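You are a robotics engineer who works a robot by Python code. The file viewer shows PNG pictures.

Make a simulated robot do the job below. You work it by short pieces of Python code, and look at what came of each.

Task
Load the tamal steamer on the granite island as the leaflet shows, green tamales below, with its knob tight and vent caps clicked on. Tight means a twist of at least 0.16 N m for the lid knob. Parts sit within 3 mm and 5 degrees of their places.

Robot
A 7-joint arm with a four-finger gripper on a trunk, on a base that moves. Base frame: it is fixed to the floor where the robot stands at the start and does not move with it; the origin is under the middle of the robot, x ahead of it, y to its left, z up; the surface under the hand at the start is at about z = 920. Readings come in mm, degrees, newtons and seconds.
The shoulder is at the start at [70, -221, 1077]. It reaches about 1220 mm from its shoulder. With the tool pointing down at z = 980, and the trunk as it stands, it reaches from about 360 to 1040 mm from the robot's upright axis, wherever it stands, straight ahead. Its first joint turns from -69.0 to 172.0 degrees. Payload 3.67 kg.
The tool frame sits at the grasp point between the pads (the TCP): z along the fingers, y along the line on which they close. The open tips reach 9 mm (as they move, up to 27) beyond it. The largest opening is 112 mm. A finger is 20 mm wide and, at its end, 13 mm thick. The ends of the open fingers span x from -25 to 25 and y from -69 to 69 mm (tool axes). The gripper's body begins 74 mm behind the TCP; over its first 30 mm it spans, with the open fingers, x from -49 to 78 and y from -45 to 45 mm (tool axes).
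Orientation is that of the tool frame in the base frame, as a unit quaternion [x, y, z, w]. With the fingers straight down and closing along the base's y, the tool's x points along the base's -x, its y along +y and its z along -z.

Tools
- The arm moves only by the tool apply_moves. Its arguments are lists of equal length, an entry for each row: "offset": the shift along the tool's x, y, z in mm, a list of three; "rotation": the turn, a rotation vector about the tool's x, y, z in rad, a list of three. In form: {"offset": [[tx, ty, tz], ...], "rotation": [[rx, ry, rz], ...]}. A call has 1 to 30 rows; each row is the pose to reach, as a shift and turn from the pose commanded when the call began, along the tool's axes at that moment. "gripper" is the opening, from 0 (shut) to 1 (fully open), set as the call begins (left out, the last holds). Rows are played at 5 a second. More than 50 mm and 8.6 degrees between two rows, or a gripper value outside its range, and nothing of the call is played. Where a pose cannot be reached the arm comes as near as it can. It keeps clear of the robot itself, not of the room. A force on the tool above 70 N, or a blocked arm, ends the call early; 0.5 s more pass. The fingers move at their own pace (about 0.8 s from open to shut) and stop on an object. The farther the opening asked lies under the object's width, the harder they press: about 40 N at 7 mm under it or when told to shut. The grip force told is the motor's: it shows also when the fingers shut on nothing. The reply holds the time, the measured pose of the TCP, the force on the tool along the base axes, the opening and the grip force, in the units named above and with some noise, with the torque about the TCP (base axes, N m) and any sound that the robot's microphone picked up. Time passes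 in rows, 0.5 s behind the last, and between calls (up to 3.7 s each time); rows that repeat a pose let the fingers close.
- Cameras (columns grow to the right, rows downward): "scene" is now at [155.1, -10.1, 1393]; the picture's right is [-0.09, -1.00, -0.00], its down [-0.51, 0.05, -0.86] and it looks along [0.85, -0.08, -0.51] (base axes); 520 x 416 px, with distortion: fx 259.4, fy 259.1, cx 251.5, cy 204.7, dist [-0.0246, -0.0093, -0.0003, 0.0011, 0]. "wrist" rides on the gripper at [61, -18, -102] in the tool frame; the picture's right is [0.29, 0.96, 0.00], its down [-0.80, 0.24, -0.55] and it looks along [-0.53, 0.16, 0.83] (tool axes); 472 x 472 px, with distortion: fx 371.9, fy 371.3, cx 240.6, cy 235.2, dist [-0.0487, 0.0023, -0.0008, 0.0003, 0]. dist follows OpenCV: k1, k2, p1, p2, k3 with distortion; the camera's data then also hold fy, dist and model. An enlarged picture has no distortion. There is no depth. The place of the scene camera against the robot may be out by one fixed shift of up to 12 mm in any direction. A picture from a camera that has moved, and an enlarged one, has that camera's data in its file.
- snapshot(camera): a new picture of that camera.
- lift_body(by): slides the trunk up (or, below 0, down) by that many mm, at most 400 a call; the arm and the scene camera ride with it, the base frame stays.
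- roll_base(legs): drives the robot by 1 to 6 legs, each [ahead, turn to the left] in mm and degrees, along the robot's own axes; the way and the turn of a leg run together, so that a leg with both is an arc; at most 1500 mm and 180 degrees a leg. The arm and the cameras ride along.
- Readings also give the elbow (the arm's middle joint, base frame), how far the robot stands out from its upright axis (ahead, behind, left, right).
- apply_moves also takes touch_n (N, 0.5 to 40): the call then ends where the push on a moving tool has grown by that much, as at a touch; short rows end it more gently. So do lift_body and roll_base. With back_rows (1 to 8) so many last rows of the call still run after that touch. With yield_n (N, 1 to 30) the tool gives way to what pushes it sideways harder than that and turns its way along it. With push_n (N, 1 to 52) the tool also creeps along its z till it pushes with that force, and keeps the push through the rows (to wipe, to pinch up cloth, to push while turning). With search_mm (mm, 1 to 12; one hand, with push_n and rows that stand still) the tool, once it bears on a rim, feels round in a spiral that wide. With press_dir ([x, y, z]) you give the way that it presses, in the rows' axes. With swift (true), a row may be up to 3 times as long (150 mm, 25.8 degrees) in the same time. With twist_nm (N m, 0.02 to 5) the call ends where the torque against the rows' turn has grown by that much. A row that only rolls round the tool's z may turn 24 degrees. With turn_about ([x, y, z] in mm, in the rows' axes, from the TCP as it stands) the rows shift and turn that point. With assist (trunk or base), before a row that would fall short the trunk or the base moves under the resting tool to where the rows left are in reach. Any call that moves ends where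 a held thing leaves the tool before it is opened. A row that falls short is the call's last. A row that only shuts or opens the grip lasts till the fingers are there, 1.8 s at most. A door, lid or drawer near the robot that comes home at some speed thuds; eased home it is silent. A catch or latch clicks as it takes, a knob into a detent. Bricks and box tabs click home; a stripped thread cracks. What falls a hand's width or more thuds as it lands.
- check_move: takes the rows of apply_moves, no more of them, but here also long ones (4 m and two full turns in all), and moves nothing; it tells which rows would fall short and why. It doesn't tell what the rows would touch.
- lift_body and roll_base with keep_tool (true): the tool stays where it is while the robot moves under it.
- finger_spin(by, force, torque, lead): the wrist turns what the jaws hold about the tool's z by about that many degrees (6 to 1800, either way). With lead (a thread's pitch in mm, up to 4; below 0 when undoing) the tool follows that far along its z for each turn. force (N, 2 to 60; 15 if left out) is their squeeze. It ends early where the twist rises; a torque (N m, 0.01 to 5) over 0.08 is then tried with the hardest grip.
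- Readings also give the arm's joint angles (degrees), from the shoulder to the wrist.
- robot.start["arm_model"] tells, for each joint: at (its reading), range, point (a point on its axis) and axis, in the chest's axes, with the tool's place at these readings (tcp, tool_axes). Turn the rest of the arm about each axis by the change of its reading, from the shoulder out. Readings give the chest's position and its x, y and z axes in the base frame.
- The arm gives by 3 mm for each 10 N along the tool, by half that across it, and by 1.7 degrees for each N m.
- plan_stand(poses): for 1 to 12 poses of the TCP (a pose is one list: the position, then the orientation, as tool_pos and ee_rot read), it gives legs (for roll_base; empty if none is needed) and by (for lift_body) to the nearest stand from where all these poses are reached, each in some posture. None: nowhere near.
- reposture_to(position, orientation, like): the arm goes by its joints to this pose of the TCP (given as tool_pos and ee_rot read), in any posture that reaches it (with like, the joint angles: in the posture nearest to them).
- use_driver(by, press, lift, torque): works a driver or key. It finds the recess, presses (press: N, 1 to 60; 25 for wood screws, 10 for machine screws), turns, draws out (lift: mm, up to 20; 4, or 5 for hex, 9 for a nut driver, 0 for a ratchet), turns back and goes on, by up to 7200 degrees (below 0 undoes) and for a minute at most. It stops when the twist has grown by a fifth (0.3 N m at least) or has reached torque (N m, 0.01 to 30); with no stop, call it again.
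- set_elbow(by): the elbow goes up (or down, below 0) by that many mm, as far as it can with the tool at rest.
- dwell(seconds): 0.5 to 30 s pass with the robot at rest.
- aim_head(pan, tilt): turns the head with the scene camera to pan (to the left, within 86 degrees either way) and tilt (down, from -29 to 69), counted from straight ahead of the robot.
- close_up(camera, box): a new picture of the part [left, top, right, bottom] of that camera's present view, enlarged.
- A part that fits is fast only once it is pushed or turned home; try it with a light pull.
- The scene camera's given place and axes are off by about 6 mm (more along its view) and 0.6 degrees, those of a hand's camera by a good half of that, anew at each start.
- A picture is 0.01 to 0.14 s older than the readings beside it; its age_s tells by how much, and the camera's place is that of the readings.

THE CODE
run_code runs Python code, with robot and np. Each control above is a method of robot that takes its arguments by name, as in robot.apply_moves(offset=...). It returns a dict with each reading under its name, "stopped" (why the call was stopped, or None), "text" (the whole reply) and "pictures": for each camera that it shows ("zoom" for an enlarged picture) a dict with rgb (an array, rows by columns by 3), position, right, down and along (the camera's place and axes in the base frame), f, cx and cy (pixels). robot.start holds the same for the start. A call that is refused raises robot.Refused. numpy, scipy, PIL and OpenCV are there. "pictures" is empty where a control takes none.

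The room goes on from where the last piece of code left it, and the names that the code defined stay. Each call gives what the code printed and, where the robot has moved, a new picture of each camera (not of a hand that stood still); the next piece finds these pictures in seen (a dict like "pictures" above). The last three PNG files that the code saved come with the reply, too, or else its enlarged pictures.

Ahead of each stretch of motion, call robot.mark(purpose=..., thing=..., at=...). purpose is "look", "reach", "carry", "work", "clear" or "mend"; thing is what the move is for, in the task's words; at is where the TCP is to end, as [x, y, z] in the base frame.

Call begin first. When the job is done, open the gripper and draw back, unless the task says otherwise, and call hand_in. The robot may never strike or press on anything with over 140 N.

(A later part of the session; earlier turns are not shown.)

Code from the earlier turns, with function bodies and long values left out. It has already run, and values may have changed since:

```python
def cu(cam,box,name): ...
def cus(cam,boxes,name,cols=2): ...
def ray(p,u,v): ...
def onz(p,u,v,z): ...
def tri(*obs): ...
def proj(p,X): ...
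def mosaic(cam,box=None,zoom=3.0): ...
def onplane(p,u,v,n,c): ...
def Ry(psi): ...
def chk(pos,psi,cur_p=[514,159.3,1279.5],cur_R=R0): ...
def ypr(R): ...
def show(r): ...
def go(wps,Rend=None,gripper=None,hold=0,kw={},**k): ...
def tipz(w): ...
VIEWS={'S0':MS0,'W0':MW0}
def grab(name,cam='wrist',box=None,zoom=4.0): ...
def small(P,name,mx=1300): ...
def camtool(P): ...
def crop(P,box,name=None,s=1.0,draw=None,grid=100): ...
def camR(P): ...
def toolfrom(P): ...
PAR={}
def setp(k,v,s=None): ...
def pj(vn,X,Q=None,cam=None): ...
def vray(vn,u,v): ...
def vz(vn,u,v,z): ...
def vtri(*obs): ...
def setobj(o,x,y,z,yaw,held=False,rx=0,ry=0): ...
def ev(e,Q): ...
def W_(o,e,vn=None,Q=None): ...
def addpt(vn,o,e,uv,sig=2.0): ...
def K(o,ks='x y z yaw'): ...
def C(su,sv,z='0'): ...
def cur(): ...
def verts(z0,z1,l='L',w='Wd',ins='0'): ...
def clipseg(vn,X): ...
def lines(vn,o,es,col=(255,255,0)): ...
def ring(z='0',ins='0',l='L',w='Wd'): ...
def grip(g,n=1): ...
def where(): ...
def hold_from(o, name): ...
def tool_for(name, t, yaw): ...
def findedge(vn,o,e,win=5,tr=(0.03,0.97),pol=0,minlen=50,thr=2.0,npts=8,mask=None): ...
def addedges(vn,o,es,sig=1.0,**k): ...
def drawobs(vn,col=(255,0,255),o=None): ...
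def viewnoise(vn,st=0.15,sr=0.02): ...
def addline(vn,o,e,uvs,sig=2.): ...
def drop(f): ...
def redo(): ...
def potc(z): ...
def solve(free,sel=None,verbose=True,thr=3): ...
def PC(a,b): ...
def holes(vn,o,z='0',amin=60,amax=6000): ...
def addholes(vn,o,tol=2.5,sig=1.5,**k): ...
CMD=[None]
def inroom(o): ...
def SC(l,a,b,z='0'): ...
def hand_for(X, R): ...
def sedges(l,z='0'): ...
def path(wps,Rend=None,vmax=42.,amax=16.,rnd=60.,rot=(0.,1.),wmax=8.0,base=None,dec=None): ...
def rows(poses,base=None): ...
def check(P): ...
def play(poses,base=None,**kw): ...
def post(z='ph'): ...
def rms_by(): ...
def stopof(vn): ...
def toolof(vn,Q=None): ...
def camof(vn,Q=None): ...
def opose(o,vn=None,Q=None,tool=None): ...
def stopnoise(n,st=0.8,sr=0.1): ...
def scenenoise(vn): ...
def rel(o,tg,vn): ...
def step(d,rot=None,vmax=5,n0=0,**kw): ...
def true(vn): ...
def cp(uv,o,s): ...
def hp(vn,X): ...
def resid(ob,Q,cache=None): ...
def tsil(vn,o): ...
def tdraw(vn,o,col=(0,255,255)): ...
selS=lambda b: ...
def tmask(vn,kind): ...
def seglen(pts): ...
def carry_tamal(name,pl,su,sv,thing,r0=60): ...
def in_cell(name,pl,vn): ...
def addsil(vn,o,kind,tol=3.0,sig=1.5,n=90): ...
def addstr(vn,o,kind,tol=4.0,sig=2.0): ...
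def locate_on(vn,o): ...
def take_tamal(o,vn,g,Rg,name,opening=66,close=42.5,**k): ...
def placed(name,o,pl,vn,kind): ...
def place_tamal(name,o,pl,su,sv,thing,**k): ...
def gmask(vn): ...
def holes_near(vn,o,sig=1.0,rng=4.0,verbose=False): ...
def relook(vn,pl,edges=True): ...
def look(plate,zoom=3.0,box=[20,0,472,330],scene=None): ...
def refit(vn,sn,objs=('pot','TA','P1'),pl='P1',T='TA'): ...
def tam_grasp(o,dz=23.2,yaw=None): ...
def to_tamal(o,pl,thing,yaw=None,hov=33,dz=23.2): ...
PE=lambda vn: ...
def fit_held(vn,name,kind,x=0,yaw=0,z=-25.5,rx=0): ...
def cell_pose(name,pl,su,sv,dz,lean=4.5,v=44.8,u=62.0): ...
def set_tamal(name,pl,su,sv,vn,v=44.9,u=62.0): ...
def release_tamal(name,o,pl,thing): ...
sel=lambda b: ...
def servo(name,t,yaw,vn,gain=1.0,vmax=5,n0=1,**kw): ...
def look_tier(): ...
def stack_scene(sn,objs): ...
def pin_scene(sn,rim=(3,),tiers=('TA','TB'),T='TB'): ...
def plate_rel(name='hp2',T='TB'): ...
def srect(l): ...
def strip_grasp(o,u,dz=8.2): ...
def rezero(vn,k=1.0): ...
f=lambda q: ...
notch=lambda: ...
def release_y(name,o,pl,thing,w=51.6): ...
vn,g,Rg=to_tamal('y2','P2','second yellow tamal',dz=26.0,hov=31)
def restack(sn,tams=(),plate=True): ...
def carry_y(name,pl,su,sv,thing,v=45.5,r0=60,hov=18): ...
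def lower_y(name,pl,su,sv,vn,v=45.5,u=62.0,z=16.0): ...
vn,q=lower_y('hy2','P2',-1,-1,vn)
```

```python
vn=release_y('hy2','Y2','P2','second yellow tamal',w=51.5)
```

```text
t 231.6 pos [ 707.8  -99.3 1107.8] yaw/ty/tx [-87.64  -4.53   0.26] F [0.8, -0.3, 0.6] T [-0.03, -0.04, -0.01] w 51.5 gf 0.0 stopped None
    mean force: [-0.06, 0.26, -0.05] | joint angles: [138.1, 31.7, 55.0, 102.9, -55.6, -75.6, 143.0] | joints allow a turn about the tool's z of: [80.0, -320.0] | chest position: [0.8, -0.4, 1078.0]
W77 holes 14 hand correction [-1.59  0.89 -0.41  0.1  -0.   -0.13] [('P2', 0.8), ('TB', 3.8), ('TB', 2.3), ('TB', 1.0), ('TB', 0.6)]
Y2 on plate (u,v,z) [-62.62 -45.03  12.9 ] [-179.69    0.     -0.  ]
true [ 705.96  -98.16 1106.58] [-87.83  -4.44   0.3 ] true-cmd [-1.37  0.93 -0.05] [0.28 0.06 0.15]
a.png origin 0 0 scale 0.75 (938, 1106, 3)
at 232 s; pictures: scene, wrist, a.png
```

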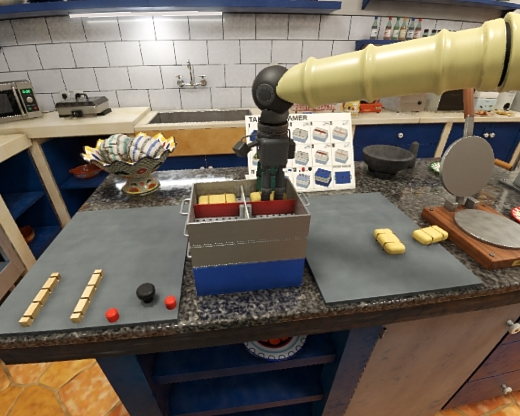

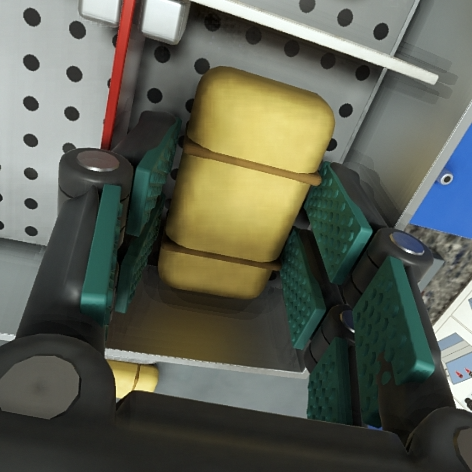

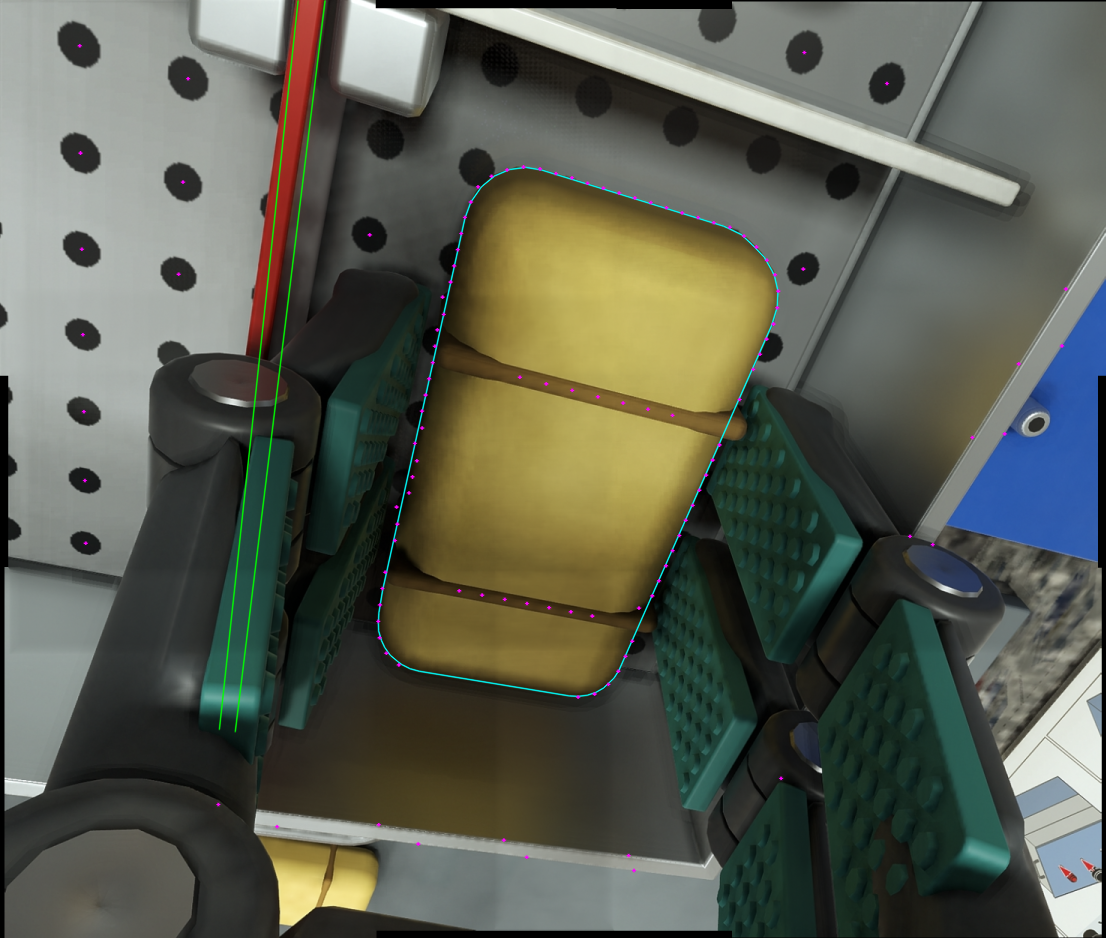

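```python
rezero(vn,0.5)
vn,g,Rg=to_tamal('y3','P2','third yellow tamal',dz=27.3,hov=30)
pt,_=locate_on(vn,'y3');print(g-pt)
sn='S'+vn[1:];grab(sn,'scene',[165,170,335,300],6.0);scenenoise(sn)
restack(sn)
crop(VIEWS[vn],[0,0,2000,2000],'a.png',0.6,tdraw(vn,'y3')+drawobs(vn))
crop(VIEWS[sn],[60,0,960,500],'b.png',1.5,lines(sn,'TB',ring()+ring('0','tw'),(0,255,255))+lines(sn,'R2',sedges('RL'),(0,255,0))+lines(sn,'WS2',sedges('SL'))+tdraw(sn,'Y1')+tdraw(sn,'Y2'))
```

```text
20 rows: every row is in reach
t 235.7 pos [ 687.1 -434.8 1001. ] yaw/ty/tx [-2.41  0.11  0.35] F [-0.2, -0.7, -0.3] T [0.02, -0.01, -0.03] w 51.5 gf 0.1 stopped None
    joint angles: [130.9, 64.6, 54.7, 104.8, -73.4, -88.4, 36.9] | joints allow a turn about the tool's z of: [220.0, -210.0] | chest position: [0.9, -0.7, 1078.5]
    at [ 687.12 -434.2  1000.6 ] [-2.27  0.14  0.18]  off aim [ 2.68 -1.78 -0.4 ]  meas-cmd [ 2.68 -1.78 -0.4 ] [0.05 0.14 0.18]
elbow [272.0, -677.3, 1227.8]
true [ 684.44 -433.86 1000.61] [-2.33  0.17  0.18] true-cmd [-0.   -1.44 -0.4 ] [-0.02  0.17  0.18]
[  0.     1.44 -29.6 ]

n 4 rms 1.03
scene [0.07, 1.18, -0.6, -0.03, -0.01, 0.01]
TA minus pot [-0.1  -0.15 55.43] [ 0.18  0.   -0.  ]
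TB.x=664.18±0.21  TB.y=-38.62±0.08  TB.z=1113.96±0.09  TB.yaw=92.09±0.09
n 7 rms 0.38
TB minus pot [  1.92  -0.9  110.99] [ 0.12  0.   -0.  ]
S78 P2 holes 8
P2 minus pot [ 0.64 -0.29 62.56] [ 0.06  0.   -0.  ]
P2 minus TB [ -1.29   0.61 -48.43] [-0.06  0.   -0.  ]
a.png origin 0 0 scale 0.6 (751, 884, 3)
b.png origin 60 0 scale 1.5 (750, 1350, 3)
at 236 s; pictures: scene, wrist, a.png, b.png
```

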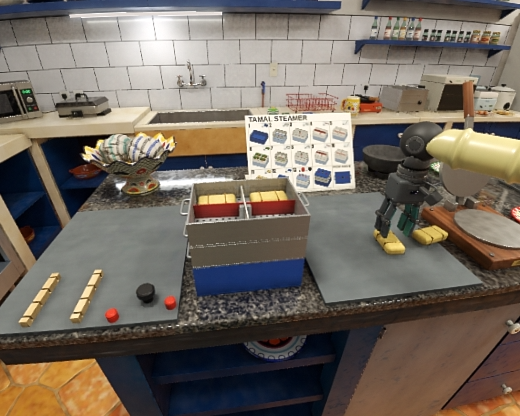

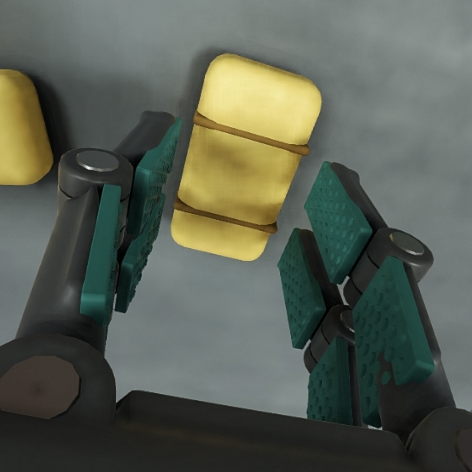

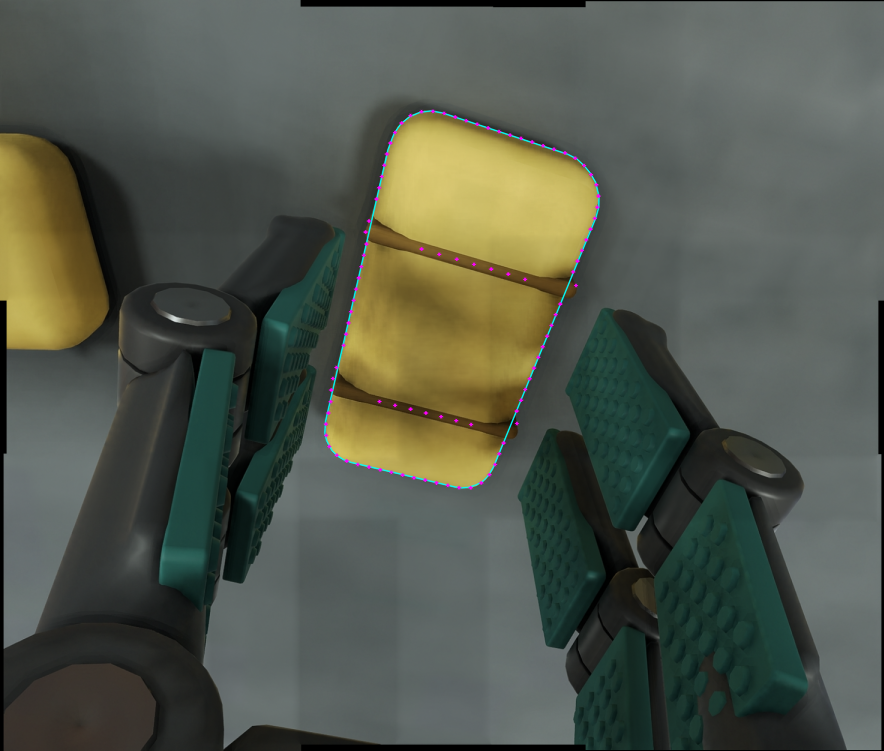

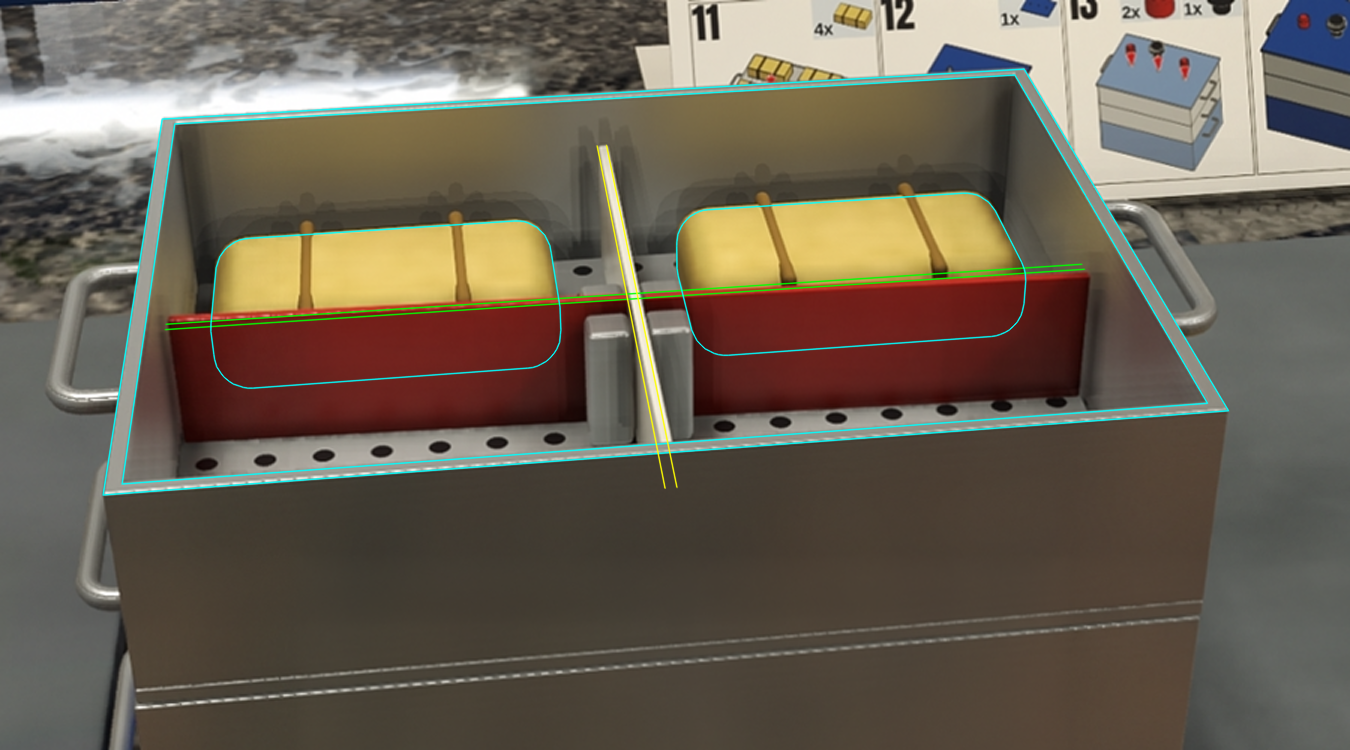

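```python
vn,r=take_tamal('y3',vn,g,Rg,'hy3',close=45.3,z=-27.5)
crop(VIEWS[vn],[0,0,2000,2000],'a.png',0.85,tdraw(vn,'hy3')+drawobs(vn))
```

```text
true [ 684.45 -433.86 1000.6 ] [-2.33  0.17  0.18] true-cmd [ 0.   -1.44 -0.41] [-0.02  0.17  0.18]
step [ -0.     1.01 -29.72]
t 237.0 pos [ 689.7 -432.9  972. ] yaw/ty/tx [-2.41  0.22  0.35] F [0.0, 0.7, -0.4] T [0.01, 0.0, 0.03] w 65.9 gf 0.0 stopped None
    joint angles: [128.9, 65.0, 54.2, 105.6, -74.8, -86.3, 37.4] | joints allow a turn about the tool's z of: [220.0, -210.0] | chest position: [1.1, -1.6, 1077.3]
    at [ 687.49 -433.32  970.85] [-2.25  0.1   0.21]  off aim [ 3.05 -1.91 -0.43]  meas-cmd [ 3.05 -1.91 -0.43] [0.06 0.1  0.21]
t 237.7 pos [ 687.3 -434.   972.6] yaw/ty/tx [-2.29 -0.46  0.22] F [-0.9, -1.5, 1.1] T [-0.02, 0.0, -0.05] w 48.2 gf 12.0 stopped None
    mean force: [-0.1, -0.27, 0.65] | joint angles: [129.0, 65.2, 54.2, 105.8, -75.2, -86.0, 37.4] | joints allow a turn about the tool's z of: [220.0, -210.0] | chest position: [1.0, -1.6, 1077.3]
hy3.x=-0.49±0.10  hy3.y=0.82±0.06  hy3.z=-27.82±0.18  hy3.yaw=-0.16±0.12  hy3.rx=-0.01±0.54  hy3.ry=0.19±0.20
n 3 rms 5.53
a.png origin 0 0 scale 0.85 (892, 898, 3)
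at 238 s; pictures: scene, wrist, a.png
```

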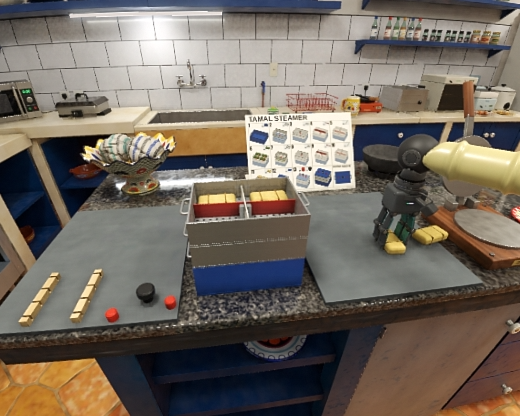

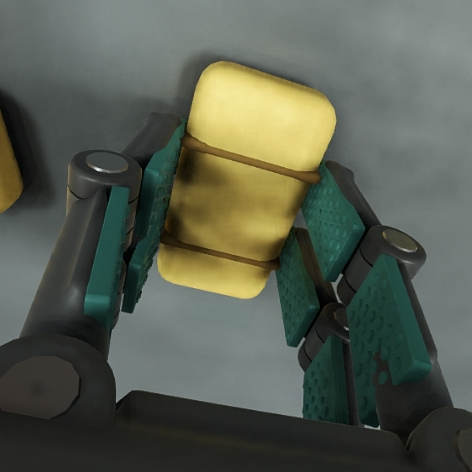

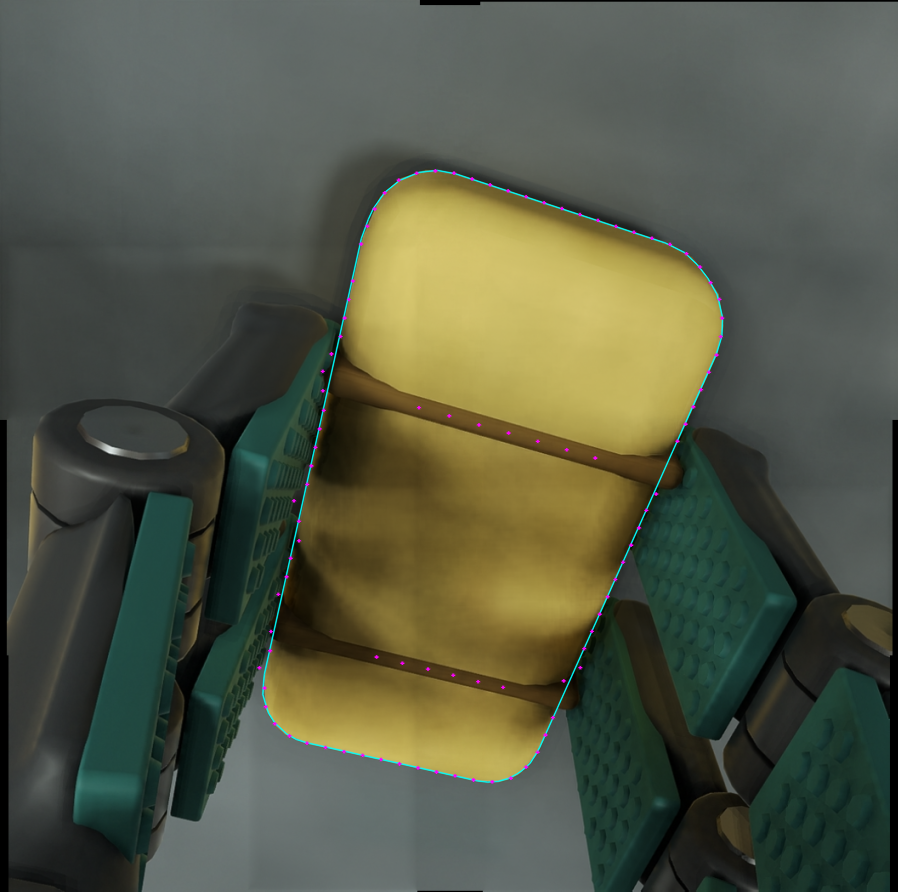

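```python
vn=carry_y('hy3','P2',1,1,'third yellow tamal',v=44.2)
```

```text
23 rows: every row is in reach
t 242.6 pos [ 619.3   19.8 1124.3] yaw/ty/tx [-87.64   4.7   -0.26] F [0.3, -0.9, -1.1] T [0.01, 0.01, 0.0] w 48.2 gf 11.9 stopped None
    joint angles: [141.4, 21.0, 57.1, 104.0, -40.6, -76.4, 148.4] | joints allow a turn about the tool's z of: [70.0, -340.0] | chest position: [1.1, -1.1, 1077.7]
    at [ 620.76   22.16 1123.21] [-87.6    4.73  -0.25]  off aim [ 2.85  0.21 -1.02]  meas-cmd [ 2.85  0.21 -1.02] [ 0.37  0.23 -0.09]
W80 holes 25 hand correction [-1.9   0.66  0.36 -0.06  0.06 -0.07] [('P2', 0.5), ('TB', 2.0), ('TB', 1.5), ('TB', 1.1), ('TB', 4.4)]
true [ 618.86   22.82 1123.57] [-87.66   4.79  -0.31] true-cmd [ 0.95  0.87 -0.66] [ 0.3   0.29 -0.15]
hy3.x=-0.47±0.10  hy3.y=0.94±0.07  hy3.z=-27.74±0.19  hy3.yaw=-0.07±0.12  hy3.rx=0.02±0.57  hy3.ry=0.19±0.20
n 3 rms 6.34
hy3 on plate (u,v,z) [62.76 43.24 30.31] [-179.78   -0.05    4.77]
a.png origin 0 0 scale 0.75 (938, 1106, 3)
at 243 s; pictures: scene, wrist, a.png
```

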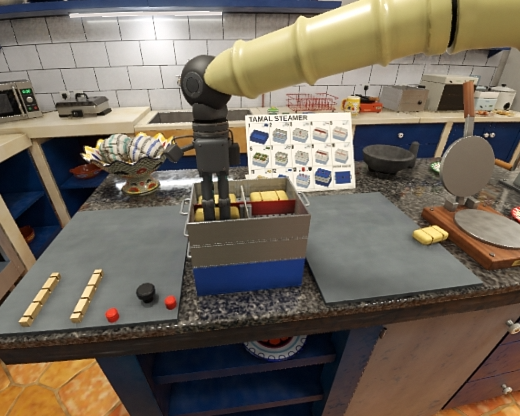

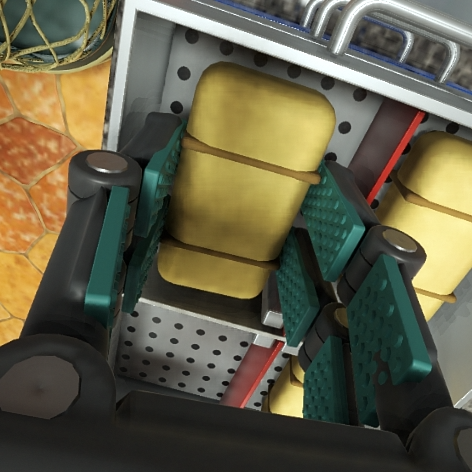

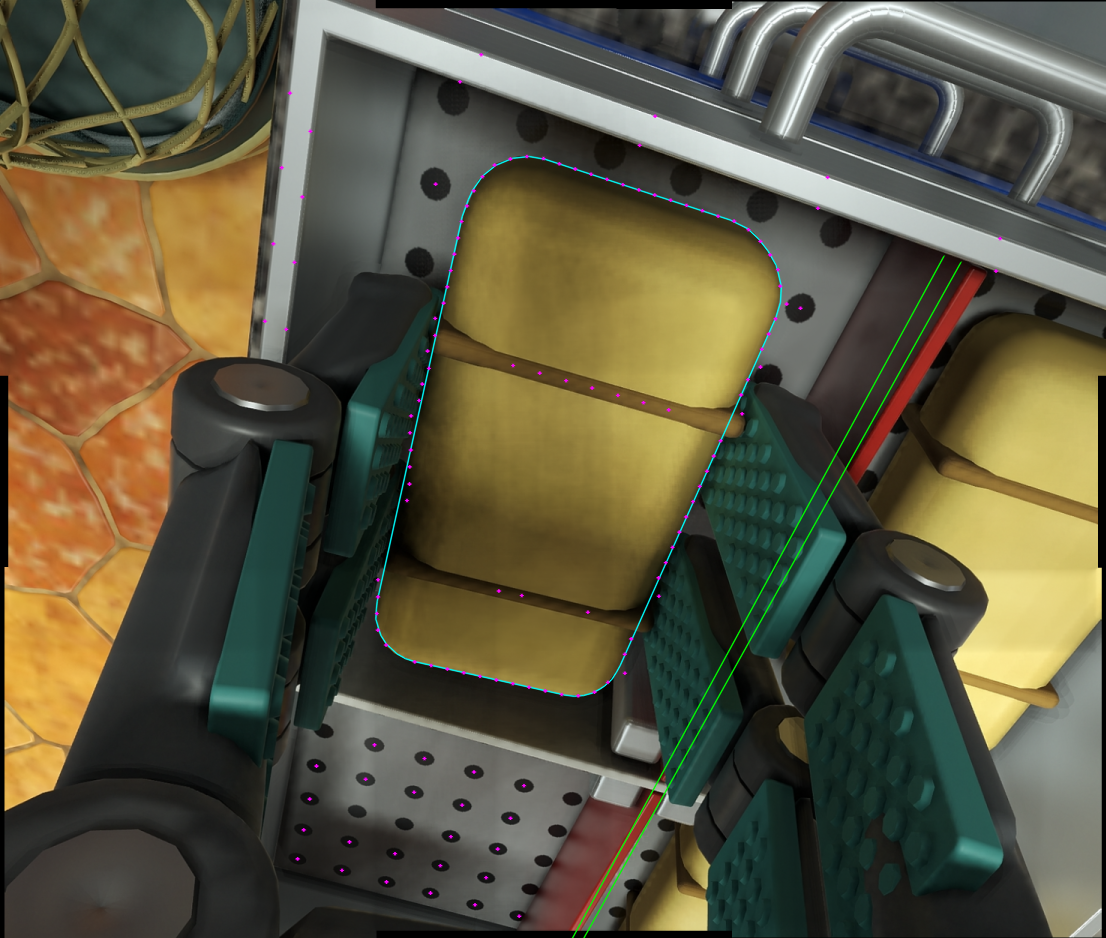

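```python
vn,q=lower_y('hy3','P2',1,1,vn,v=45.0,z=16.5)
```

```text
hy3 on plate (u,v,z) [62.76 43.24 30.31] [-179.78   -0.05    4.77]
t 243.9 pos [ 618.    20.6 1111.1] yaw/ty/tx [-87.63   4.61  -0.34] F [-0.1, 0.2, -0.2] T [0.01, -0.02, 0.01] w 48.2 gf 11.5 stopped None
    joint angles: [140.8, 21.2, 56.9, 105.2, -41.5, -75.1, 149.2] | joints allow a turn about the tool's z of: [70.0, -340.0] | chest position: [0.7, -0.9, 1078.1]
    at [ 617.55   21.7  1110.96] [-87.58   4.74  -0.39]  off aim [1.37 0.57 0.54]  meas-cmd [1.37 0.57 0.54] [ 0.39  0.25 -0.23]
W81 holes 21 hand correction [-1.15  0.93 -1.6   0.04  0.02 -0.08] [('P2', 0.6), ('TB', 1.9), ('TB', 2.1), ('TB', 0.6), ('TB', 4.7)]
hy3 on plate (u,v,z) [62.63 45.71 16.1 ] [-179.78   -0.01    4.75]
true [ 616.39   22.63 1109.36] [-87.66   4.76  -0.35] true-cmd [ 0.21  1.5  -1.06] [ 0.3   0.27 -0.19]
a.png origin 0 0 scale 0.75 (938, 1106, 3)
at 244 s; pictures: scene, wrist, a.png
```

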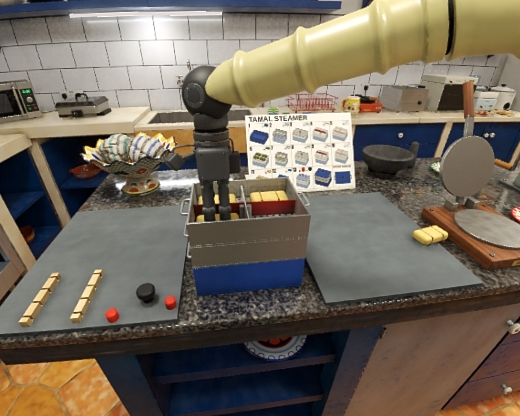

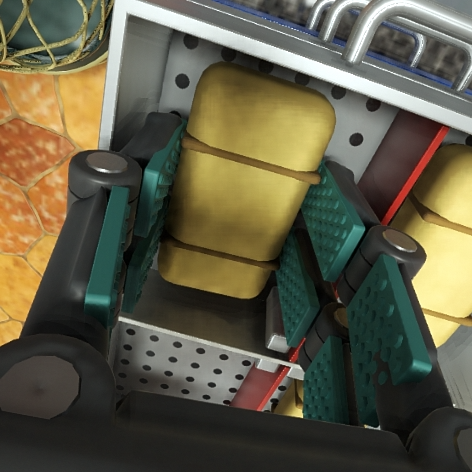

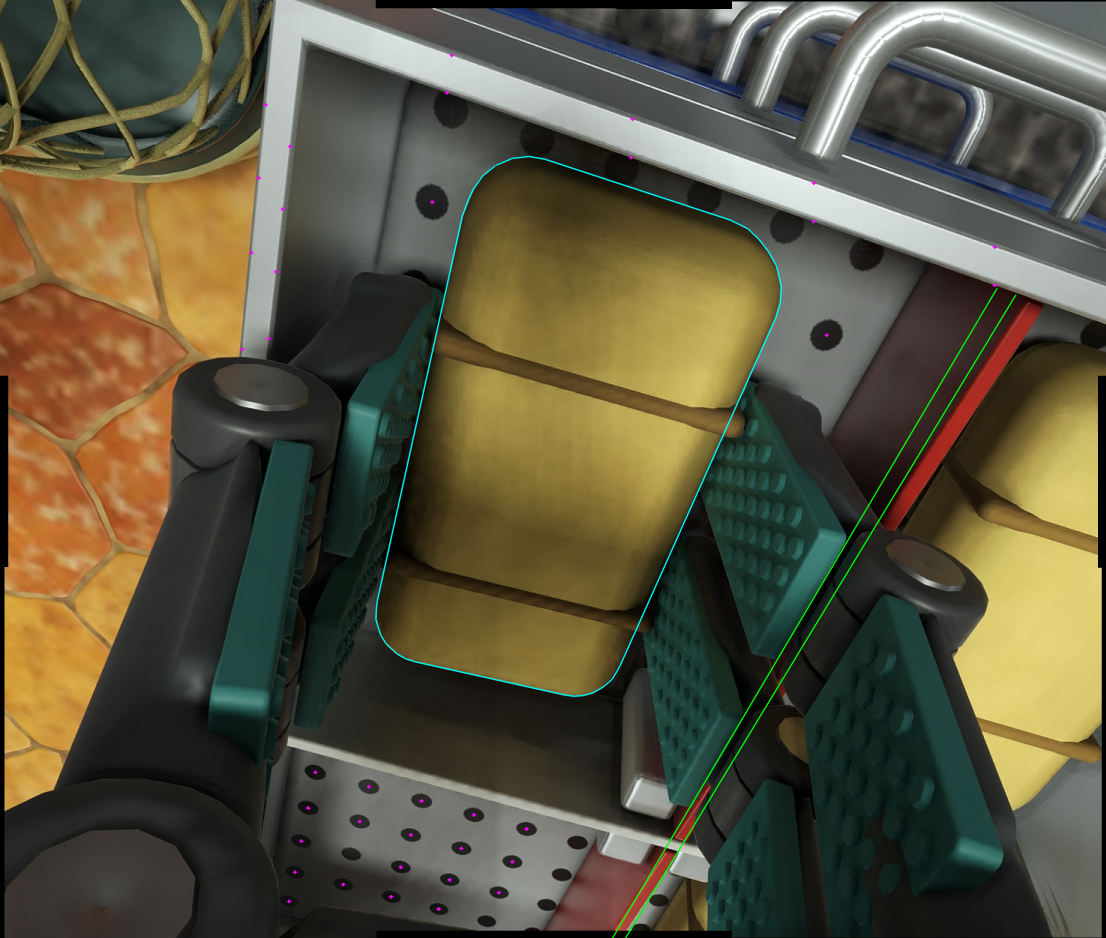

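```python
vn=release_y('hy3','Y3','P2','third yellow tamal',w=51.4)
```

```text
t 244.6 pos [ 618.1   20.4 1110.5] yaw/ty/tx [-87.64   4.62  -0.18] F [-0.1, -0.1, -0.1] T [0.0, 0.01, -0.01] w 51.7 gf 0.1 stopped None
    mean force: [0.18, -0.38, -0.17] | joint angles: [140.8, 21.2, 56.9, 105.2, -41.5, -75.1, 149.1] | joints allow a turn about the tool's z of: [70.0, -340.0] | chest position: [0.7, -1.1, 1078.1]
W82 holes 20 hand correction [-0.23  0.91 -0.06  0.08 -0.03 -0.15] [('P2', 0.4), ('TB', 2.0), ('TB', 1.4)]
Y3 on plate (u,v,z) [62.39 45.29 12.9 ] [-179.75    0.     -0.  ]
true [ 617.42   22.03 1109.77] [-87.71   4.72  -0.18] true-cmd [ 1.24  0.9  -0.65] [ 0.25  0.22 -0.02]
a.png origin 0 0 scale 0.75 (938, 1106, 3)
at 245 s; pictures: scene, wrist, a.png
```

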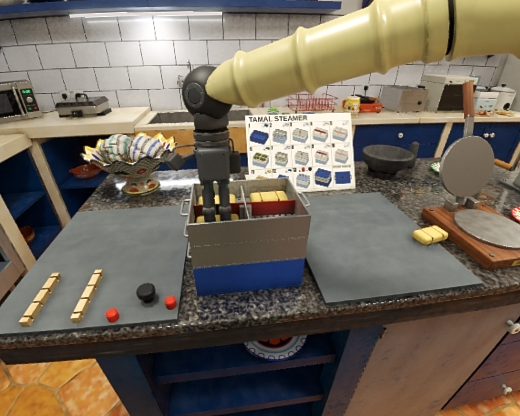

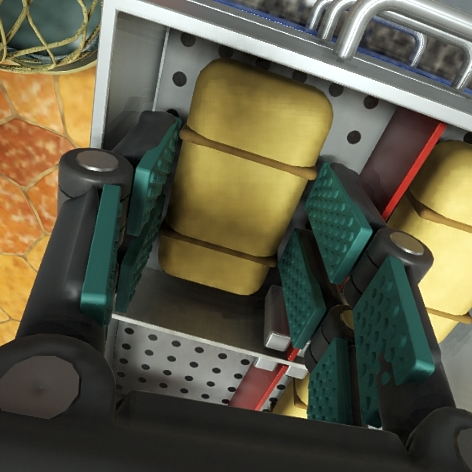

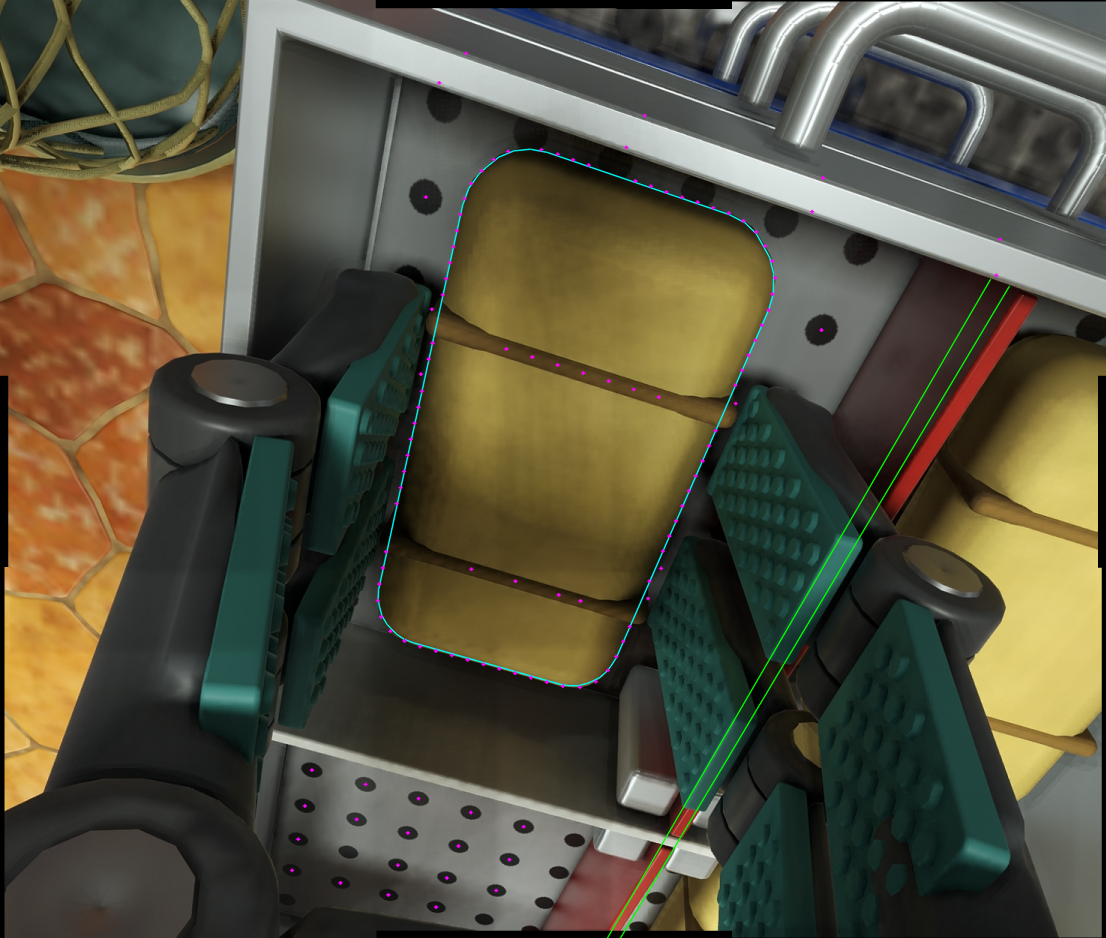

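```python
rezero(vn,0.5)
print(tam_grasp('y4',27.3,-180)[0],ypr(tam_grasp('y4',27.3,-180)[1]))
vn,g,Rg=to_tamal('y4','P2','fourth yellow tamal',yaw=-180,dz=27.3,hov=30)
pt,_=locate_on(vn,'y4');print(g-pt)
sn='S'+vn[1:];grab(sn,'scene',[165,170,335,300],6.0);scenenoise(sn)
restack(sn)
crop(VIEWS[vn],[0,0,2000,2000],'a.png',0.6,tdraw(vn,'y4')+drawobs(vn))
crop(VIEWS[sn],[60,0,960,500],'b.png',1.5,lines(sn,'TB',ring()+ring('0','tw'),(0,255,255))+lines(sn,'R2',sedges('RL'),(0,255,0))+lines(sn,'WS2',sedges('SL'))+tdraw(sn,'Y1')+tdraw(sn,'Y2')+tdraw(sn,'Y3'))
```

```text
[ 697.61 -563.95  971.  ] [-76.89   0.    -0.  ]
24 rows: every row is in reach
t 249.5 pos [ 701.5 -566.1 1001.2] yaw/ty/tx [-76.93  -0.21   0.27] F [-0.4, -0.1, -0.4] T [0.02, 0.0, 0.02] w 51.7 gf 0.0 stopped None
    joint angles: [140.6, 66.7, 40.2, 94.5, -72.2, -87.0, 96.0] | joints allow a turn about the tool's z of: [170.0, -270.0] | chest position: [-0.2, -0.6, 1079.7]
    at [ 701.22 -565.28 1000.98] [-76.8   -0.04   0.25]  off aim [ 3.61 -1.33 -0.01]  meas-cmd [ 3.61 -1.33 -0.01] [ 0.09 -0.04  0.25]
elbow [235.6, -690.7, 1237.7]
true [ 698.22 -564.08 1001.79] [-76.85  -0.02   0.27] true-cmd [ 0.61 -0.13  0.79] [ 0.04 -0.02  0.27]
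[ -0.61   0.13 -30.79]

n 4 rms 0.79
scene [-0.34, 0.71, -0.79, -0.03, -0.01, 0.02]
TA minus pot [-0.14 -0.33 55.41] [ 0.07  0.   -0.  ]
TB.x=662.50±0.21  TB.y=-38.53±0.08  TB.z=1114.06±0.09  TB.yaw=92.43±0.09
n 7 rms 0.48
TB minus pot [  0.24  -0.82 111.09] [ 0.46  0.   -0.  ]
S83 P2 holes 2
a.png origin 0 0 scale 0.6 (751, 884, 3)
b.png origin 60 0 scale 1.5 (750, 1350, 3)
at 250 s; pictures: scene, wrist, a.png, b.png
```

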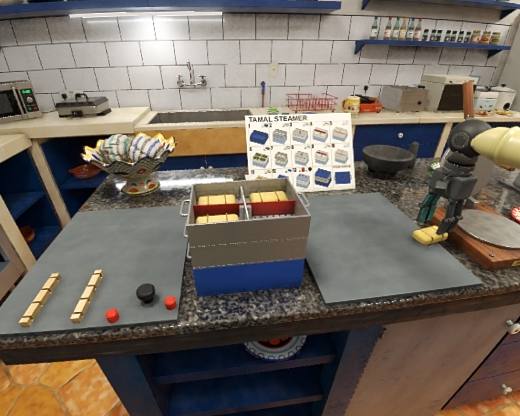

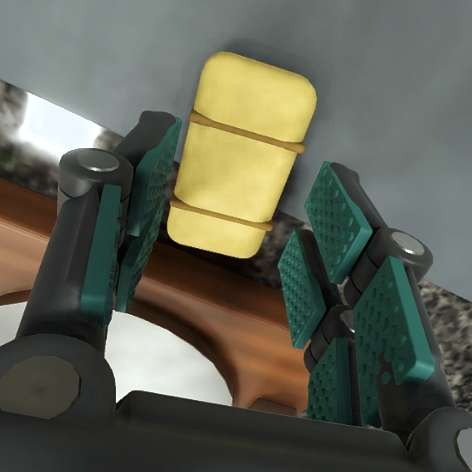

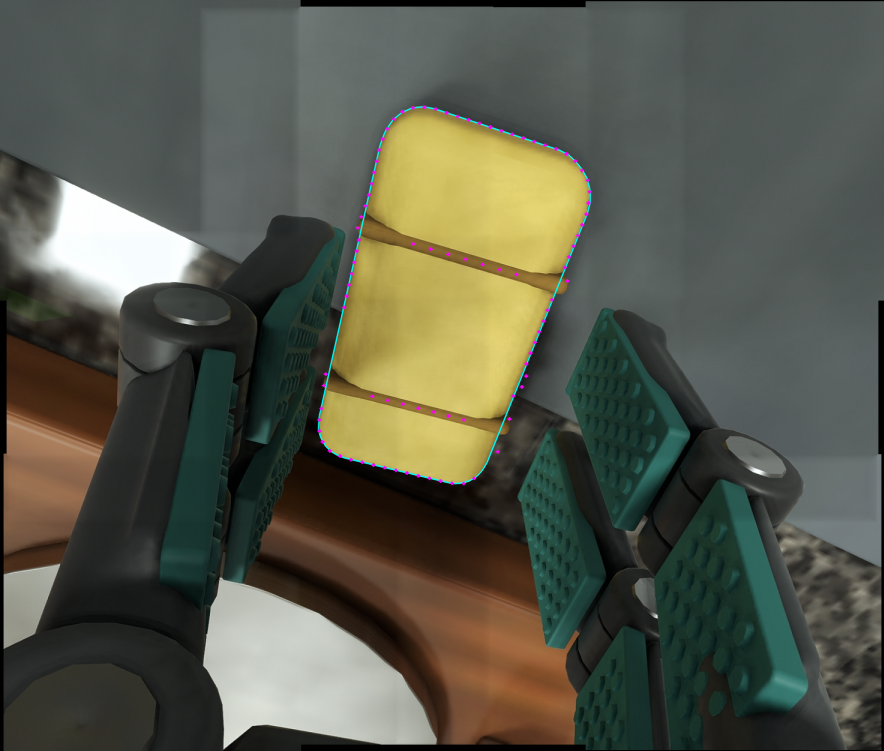

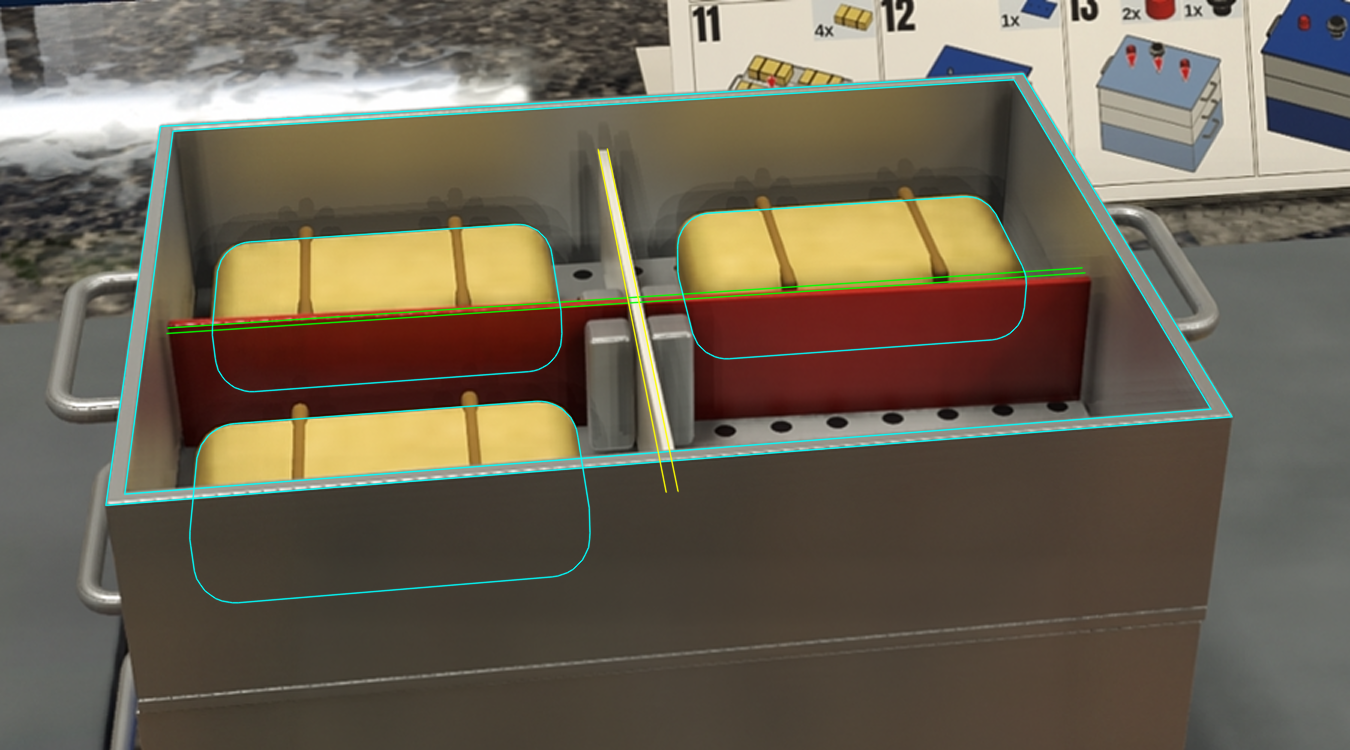

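```python
PAR['P2.x']-=0.3
vn,r=take_tamal('y4',vn,g,Rg,'hy4',close=45.3,z=-27.5)
crop(VIEWS[vn],[0,0,2000,2000],'a.png',0.85,tdraw(vn,'hy4')+drawobs(vn))
```

```text
true [ 698.21 -564.09 1001.78] [-76.87  -0.02   0.27] true-cmd [ 0.61 -0.14  0.79] [ 0.02 -0.02  0.27]
step [ -0.42   0.1  -30.55]
t 250.8 pos [ 701.2 -565.6  971.3] yaw/ty/tx [-76.93  -0.21   0.27] F [0.7, 0.1, 0.4] T [0.04, -0.01, 0.01] w 65.8 gf 0.0 stopped None
    joint angles: [139.2, 67.0, 38.9, 95.3, -73.0, -84.2, 96.2] | joints allow a turn about the tool's z of: [170.0, -270.0] | chest position: [0.1, -0.7, 1079.7]
    at [ 700.84 -564.88  970.04] [-76.86   0.09   0.32]  off aim [ 3.65 -1.02 -0.4 ]  meas-cmd [ 3.65 -1.02 -0.4 ] [0.04 0.09 0.32]
t 251.4 pos [ 701.7 -565.6  972.4] yaw/ty/tx [-76.93  -0.12   0.34] F [0.5, 0.1, 0.2] T [0.0, 0.04, 0.03] w 48.1 gf 11.9 stopped None
    mean force: [-0.16, 0.0, 0.62] | joint angles: [139.3, 67.1, 38.9, 95.4, -73.0, -84.3, 96.2] | joints allow a turn about the tool's z of: [170.0, -270.0] | chest position: [-0.1, -0.6, 1079.7]
hy4.x=0.74±0.10  hy4.y=0.87±0.06  hy4.z=-27.70±0.17  hy4.yaw=0.02±0.12  hy4.rx=0.03±0.52  hy4.ry=-0.55±0.20
n 3 rms 4.64
a.png origin 0 0 scale 0.85 (892, 898, 3)
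at 251 s; pictures: scene, wrist, a.png
```

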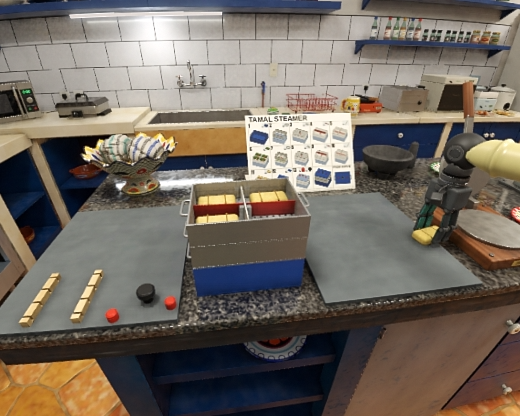

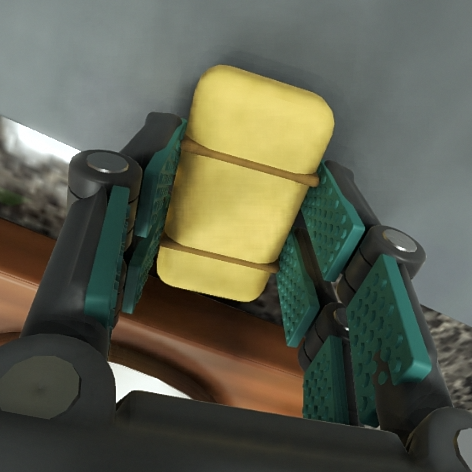

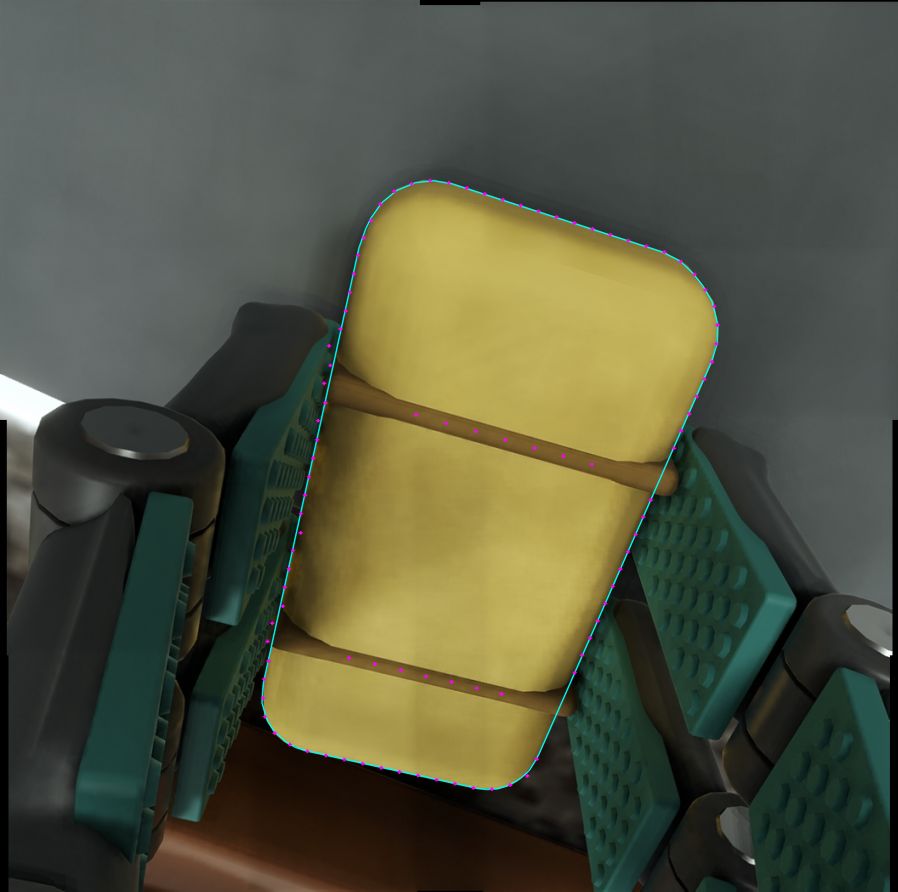

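```python
vn=carry_y('hy4','P2',-1,1,'fourth yellow tamal',v=45.7,r0=90)
```

```text
23 rows: every row is in reach
t 256.5 pos [ 622.5 -103.2 1125.3] yaw/ty/tx [-87.65   4.46  -0.01] F [-0.9, 0.9, -0.5] T [0.02, -0.03, 0.0] w 48.1 gf 11.7 stopped None
    joint angles: [144.2, 32.9, 52.7, 109.0, -45.1, -79.4, 143.0] | joints allow a turn about the tool's z of: [80.0, -330.0] | chest position: [0.7, 1.0, 1077.8]
    at [ 622.99 -101.39 1123.97] [-87.66   4.4   -0.05]  off aim [ 2.6  -0.6  -0.14]  meas-cmd [ 2.6  -0.6  -0.14] [ 0.31 -0.09  0.11]
W85 holes 4 hand correction [-1.6   0.51 -0.44  0.05 -0.01 -0.04] [('P2', 0.7), ('TB', 1.1), ('TB', 2.8), ('TB', 2.0), ('TB', 1.6)]
true [ 621.4  -100.88 1123.53] [-87.7    4.39   0.01] true-cmd [ 1.   -0.08 -0.58] [ 0.26 -0.1   0.17]
hy4.x=0.70±0.10  hy4.y=0.77±0.07  hy4.z=-27.64±0.18  hy4.yaw=-0.13±0.12  hy4.rx=0.12±0.55  hy4.ry=-0.46±0.20
n 3 rms 6.3
hy4 on plate (u,v,z) [-62.    44.75  30.38] [-179.85    0.3     4.27]
a.png origin 0 0 scale 0.75 (938, 1106, 3)
at 256 s; pictures: scene, wrist, a.png
```

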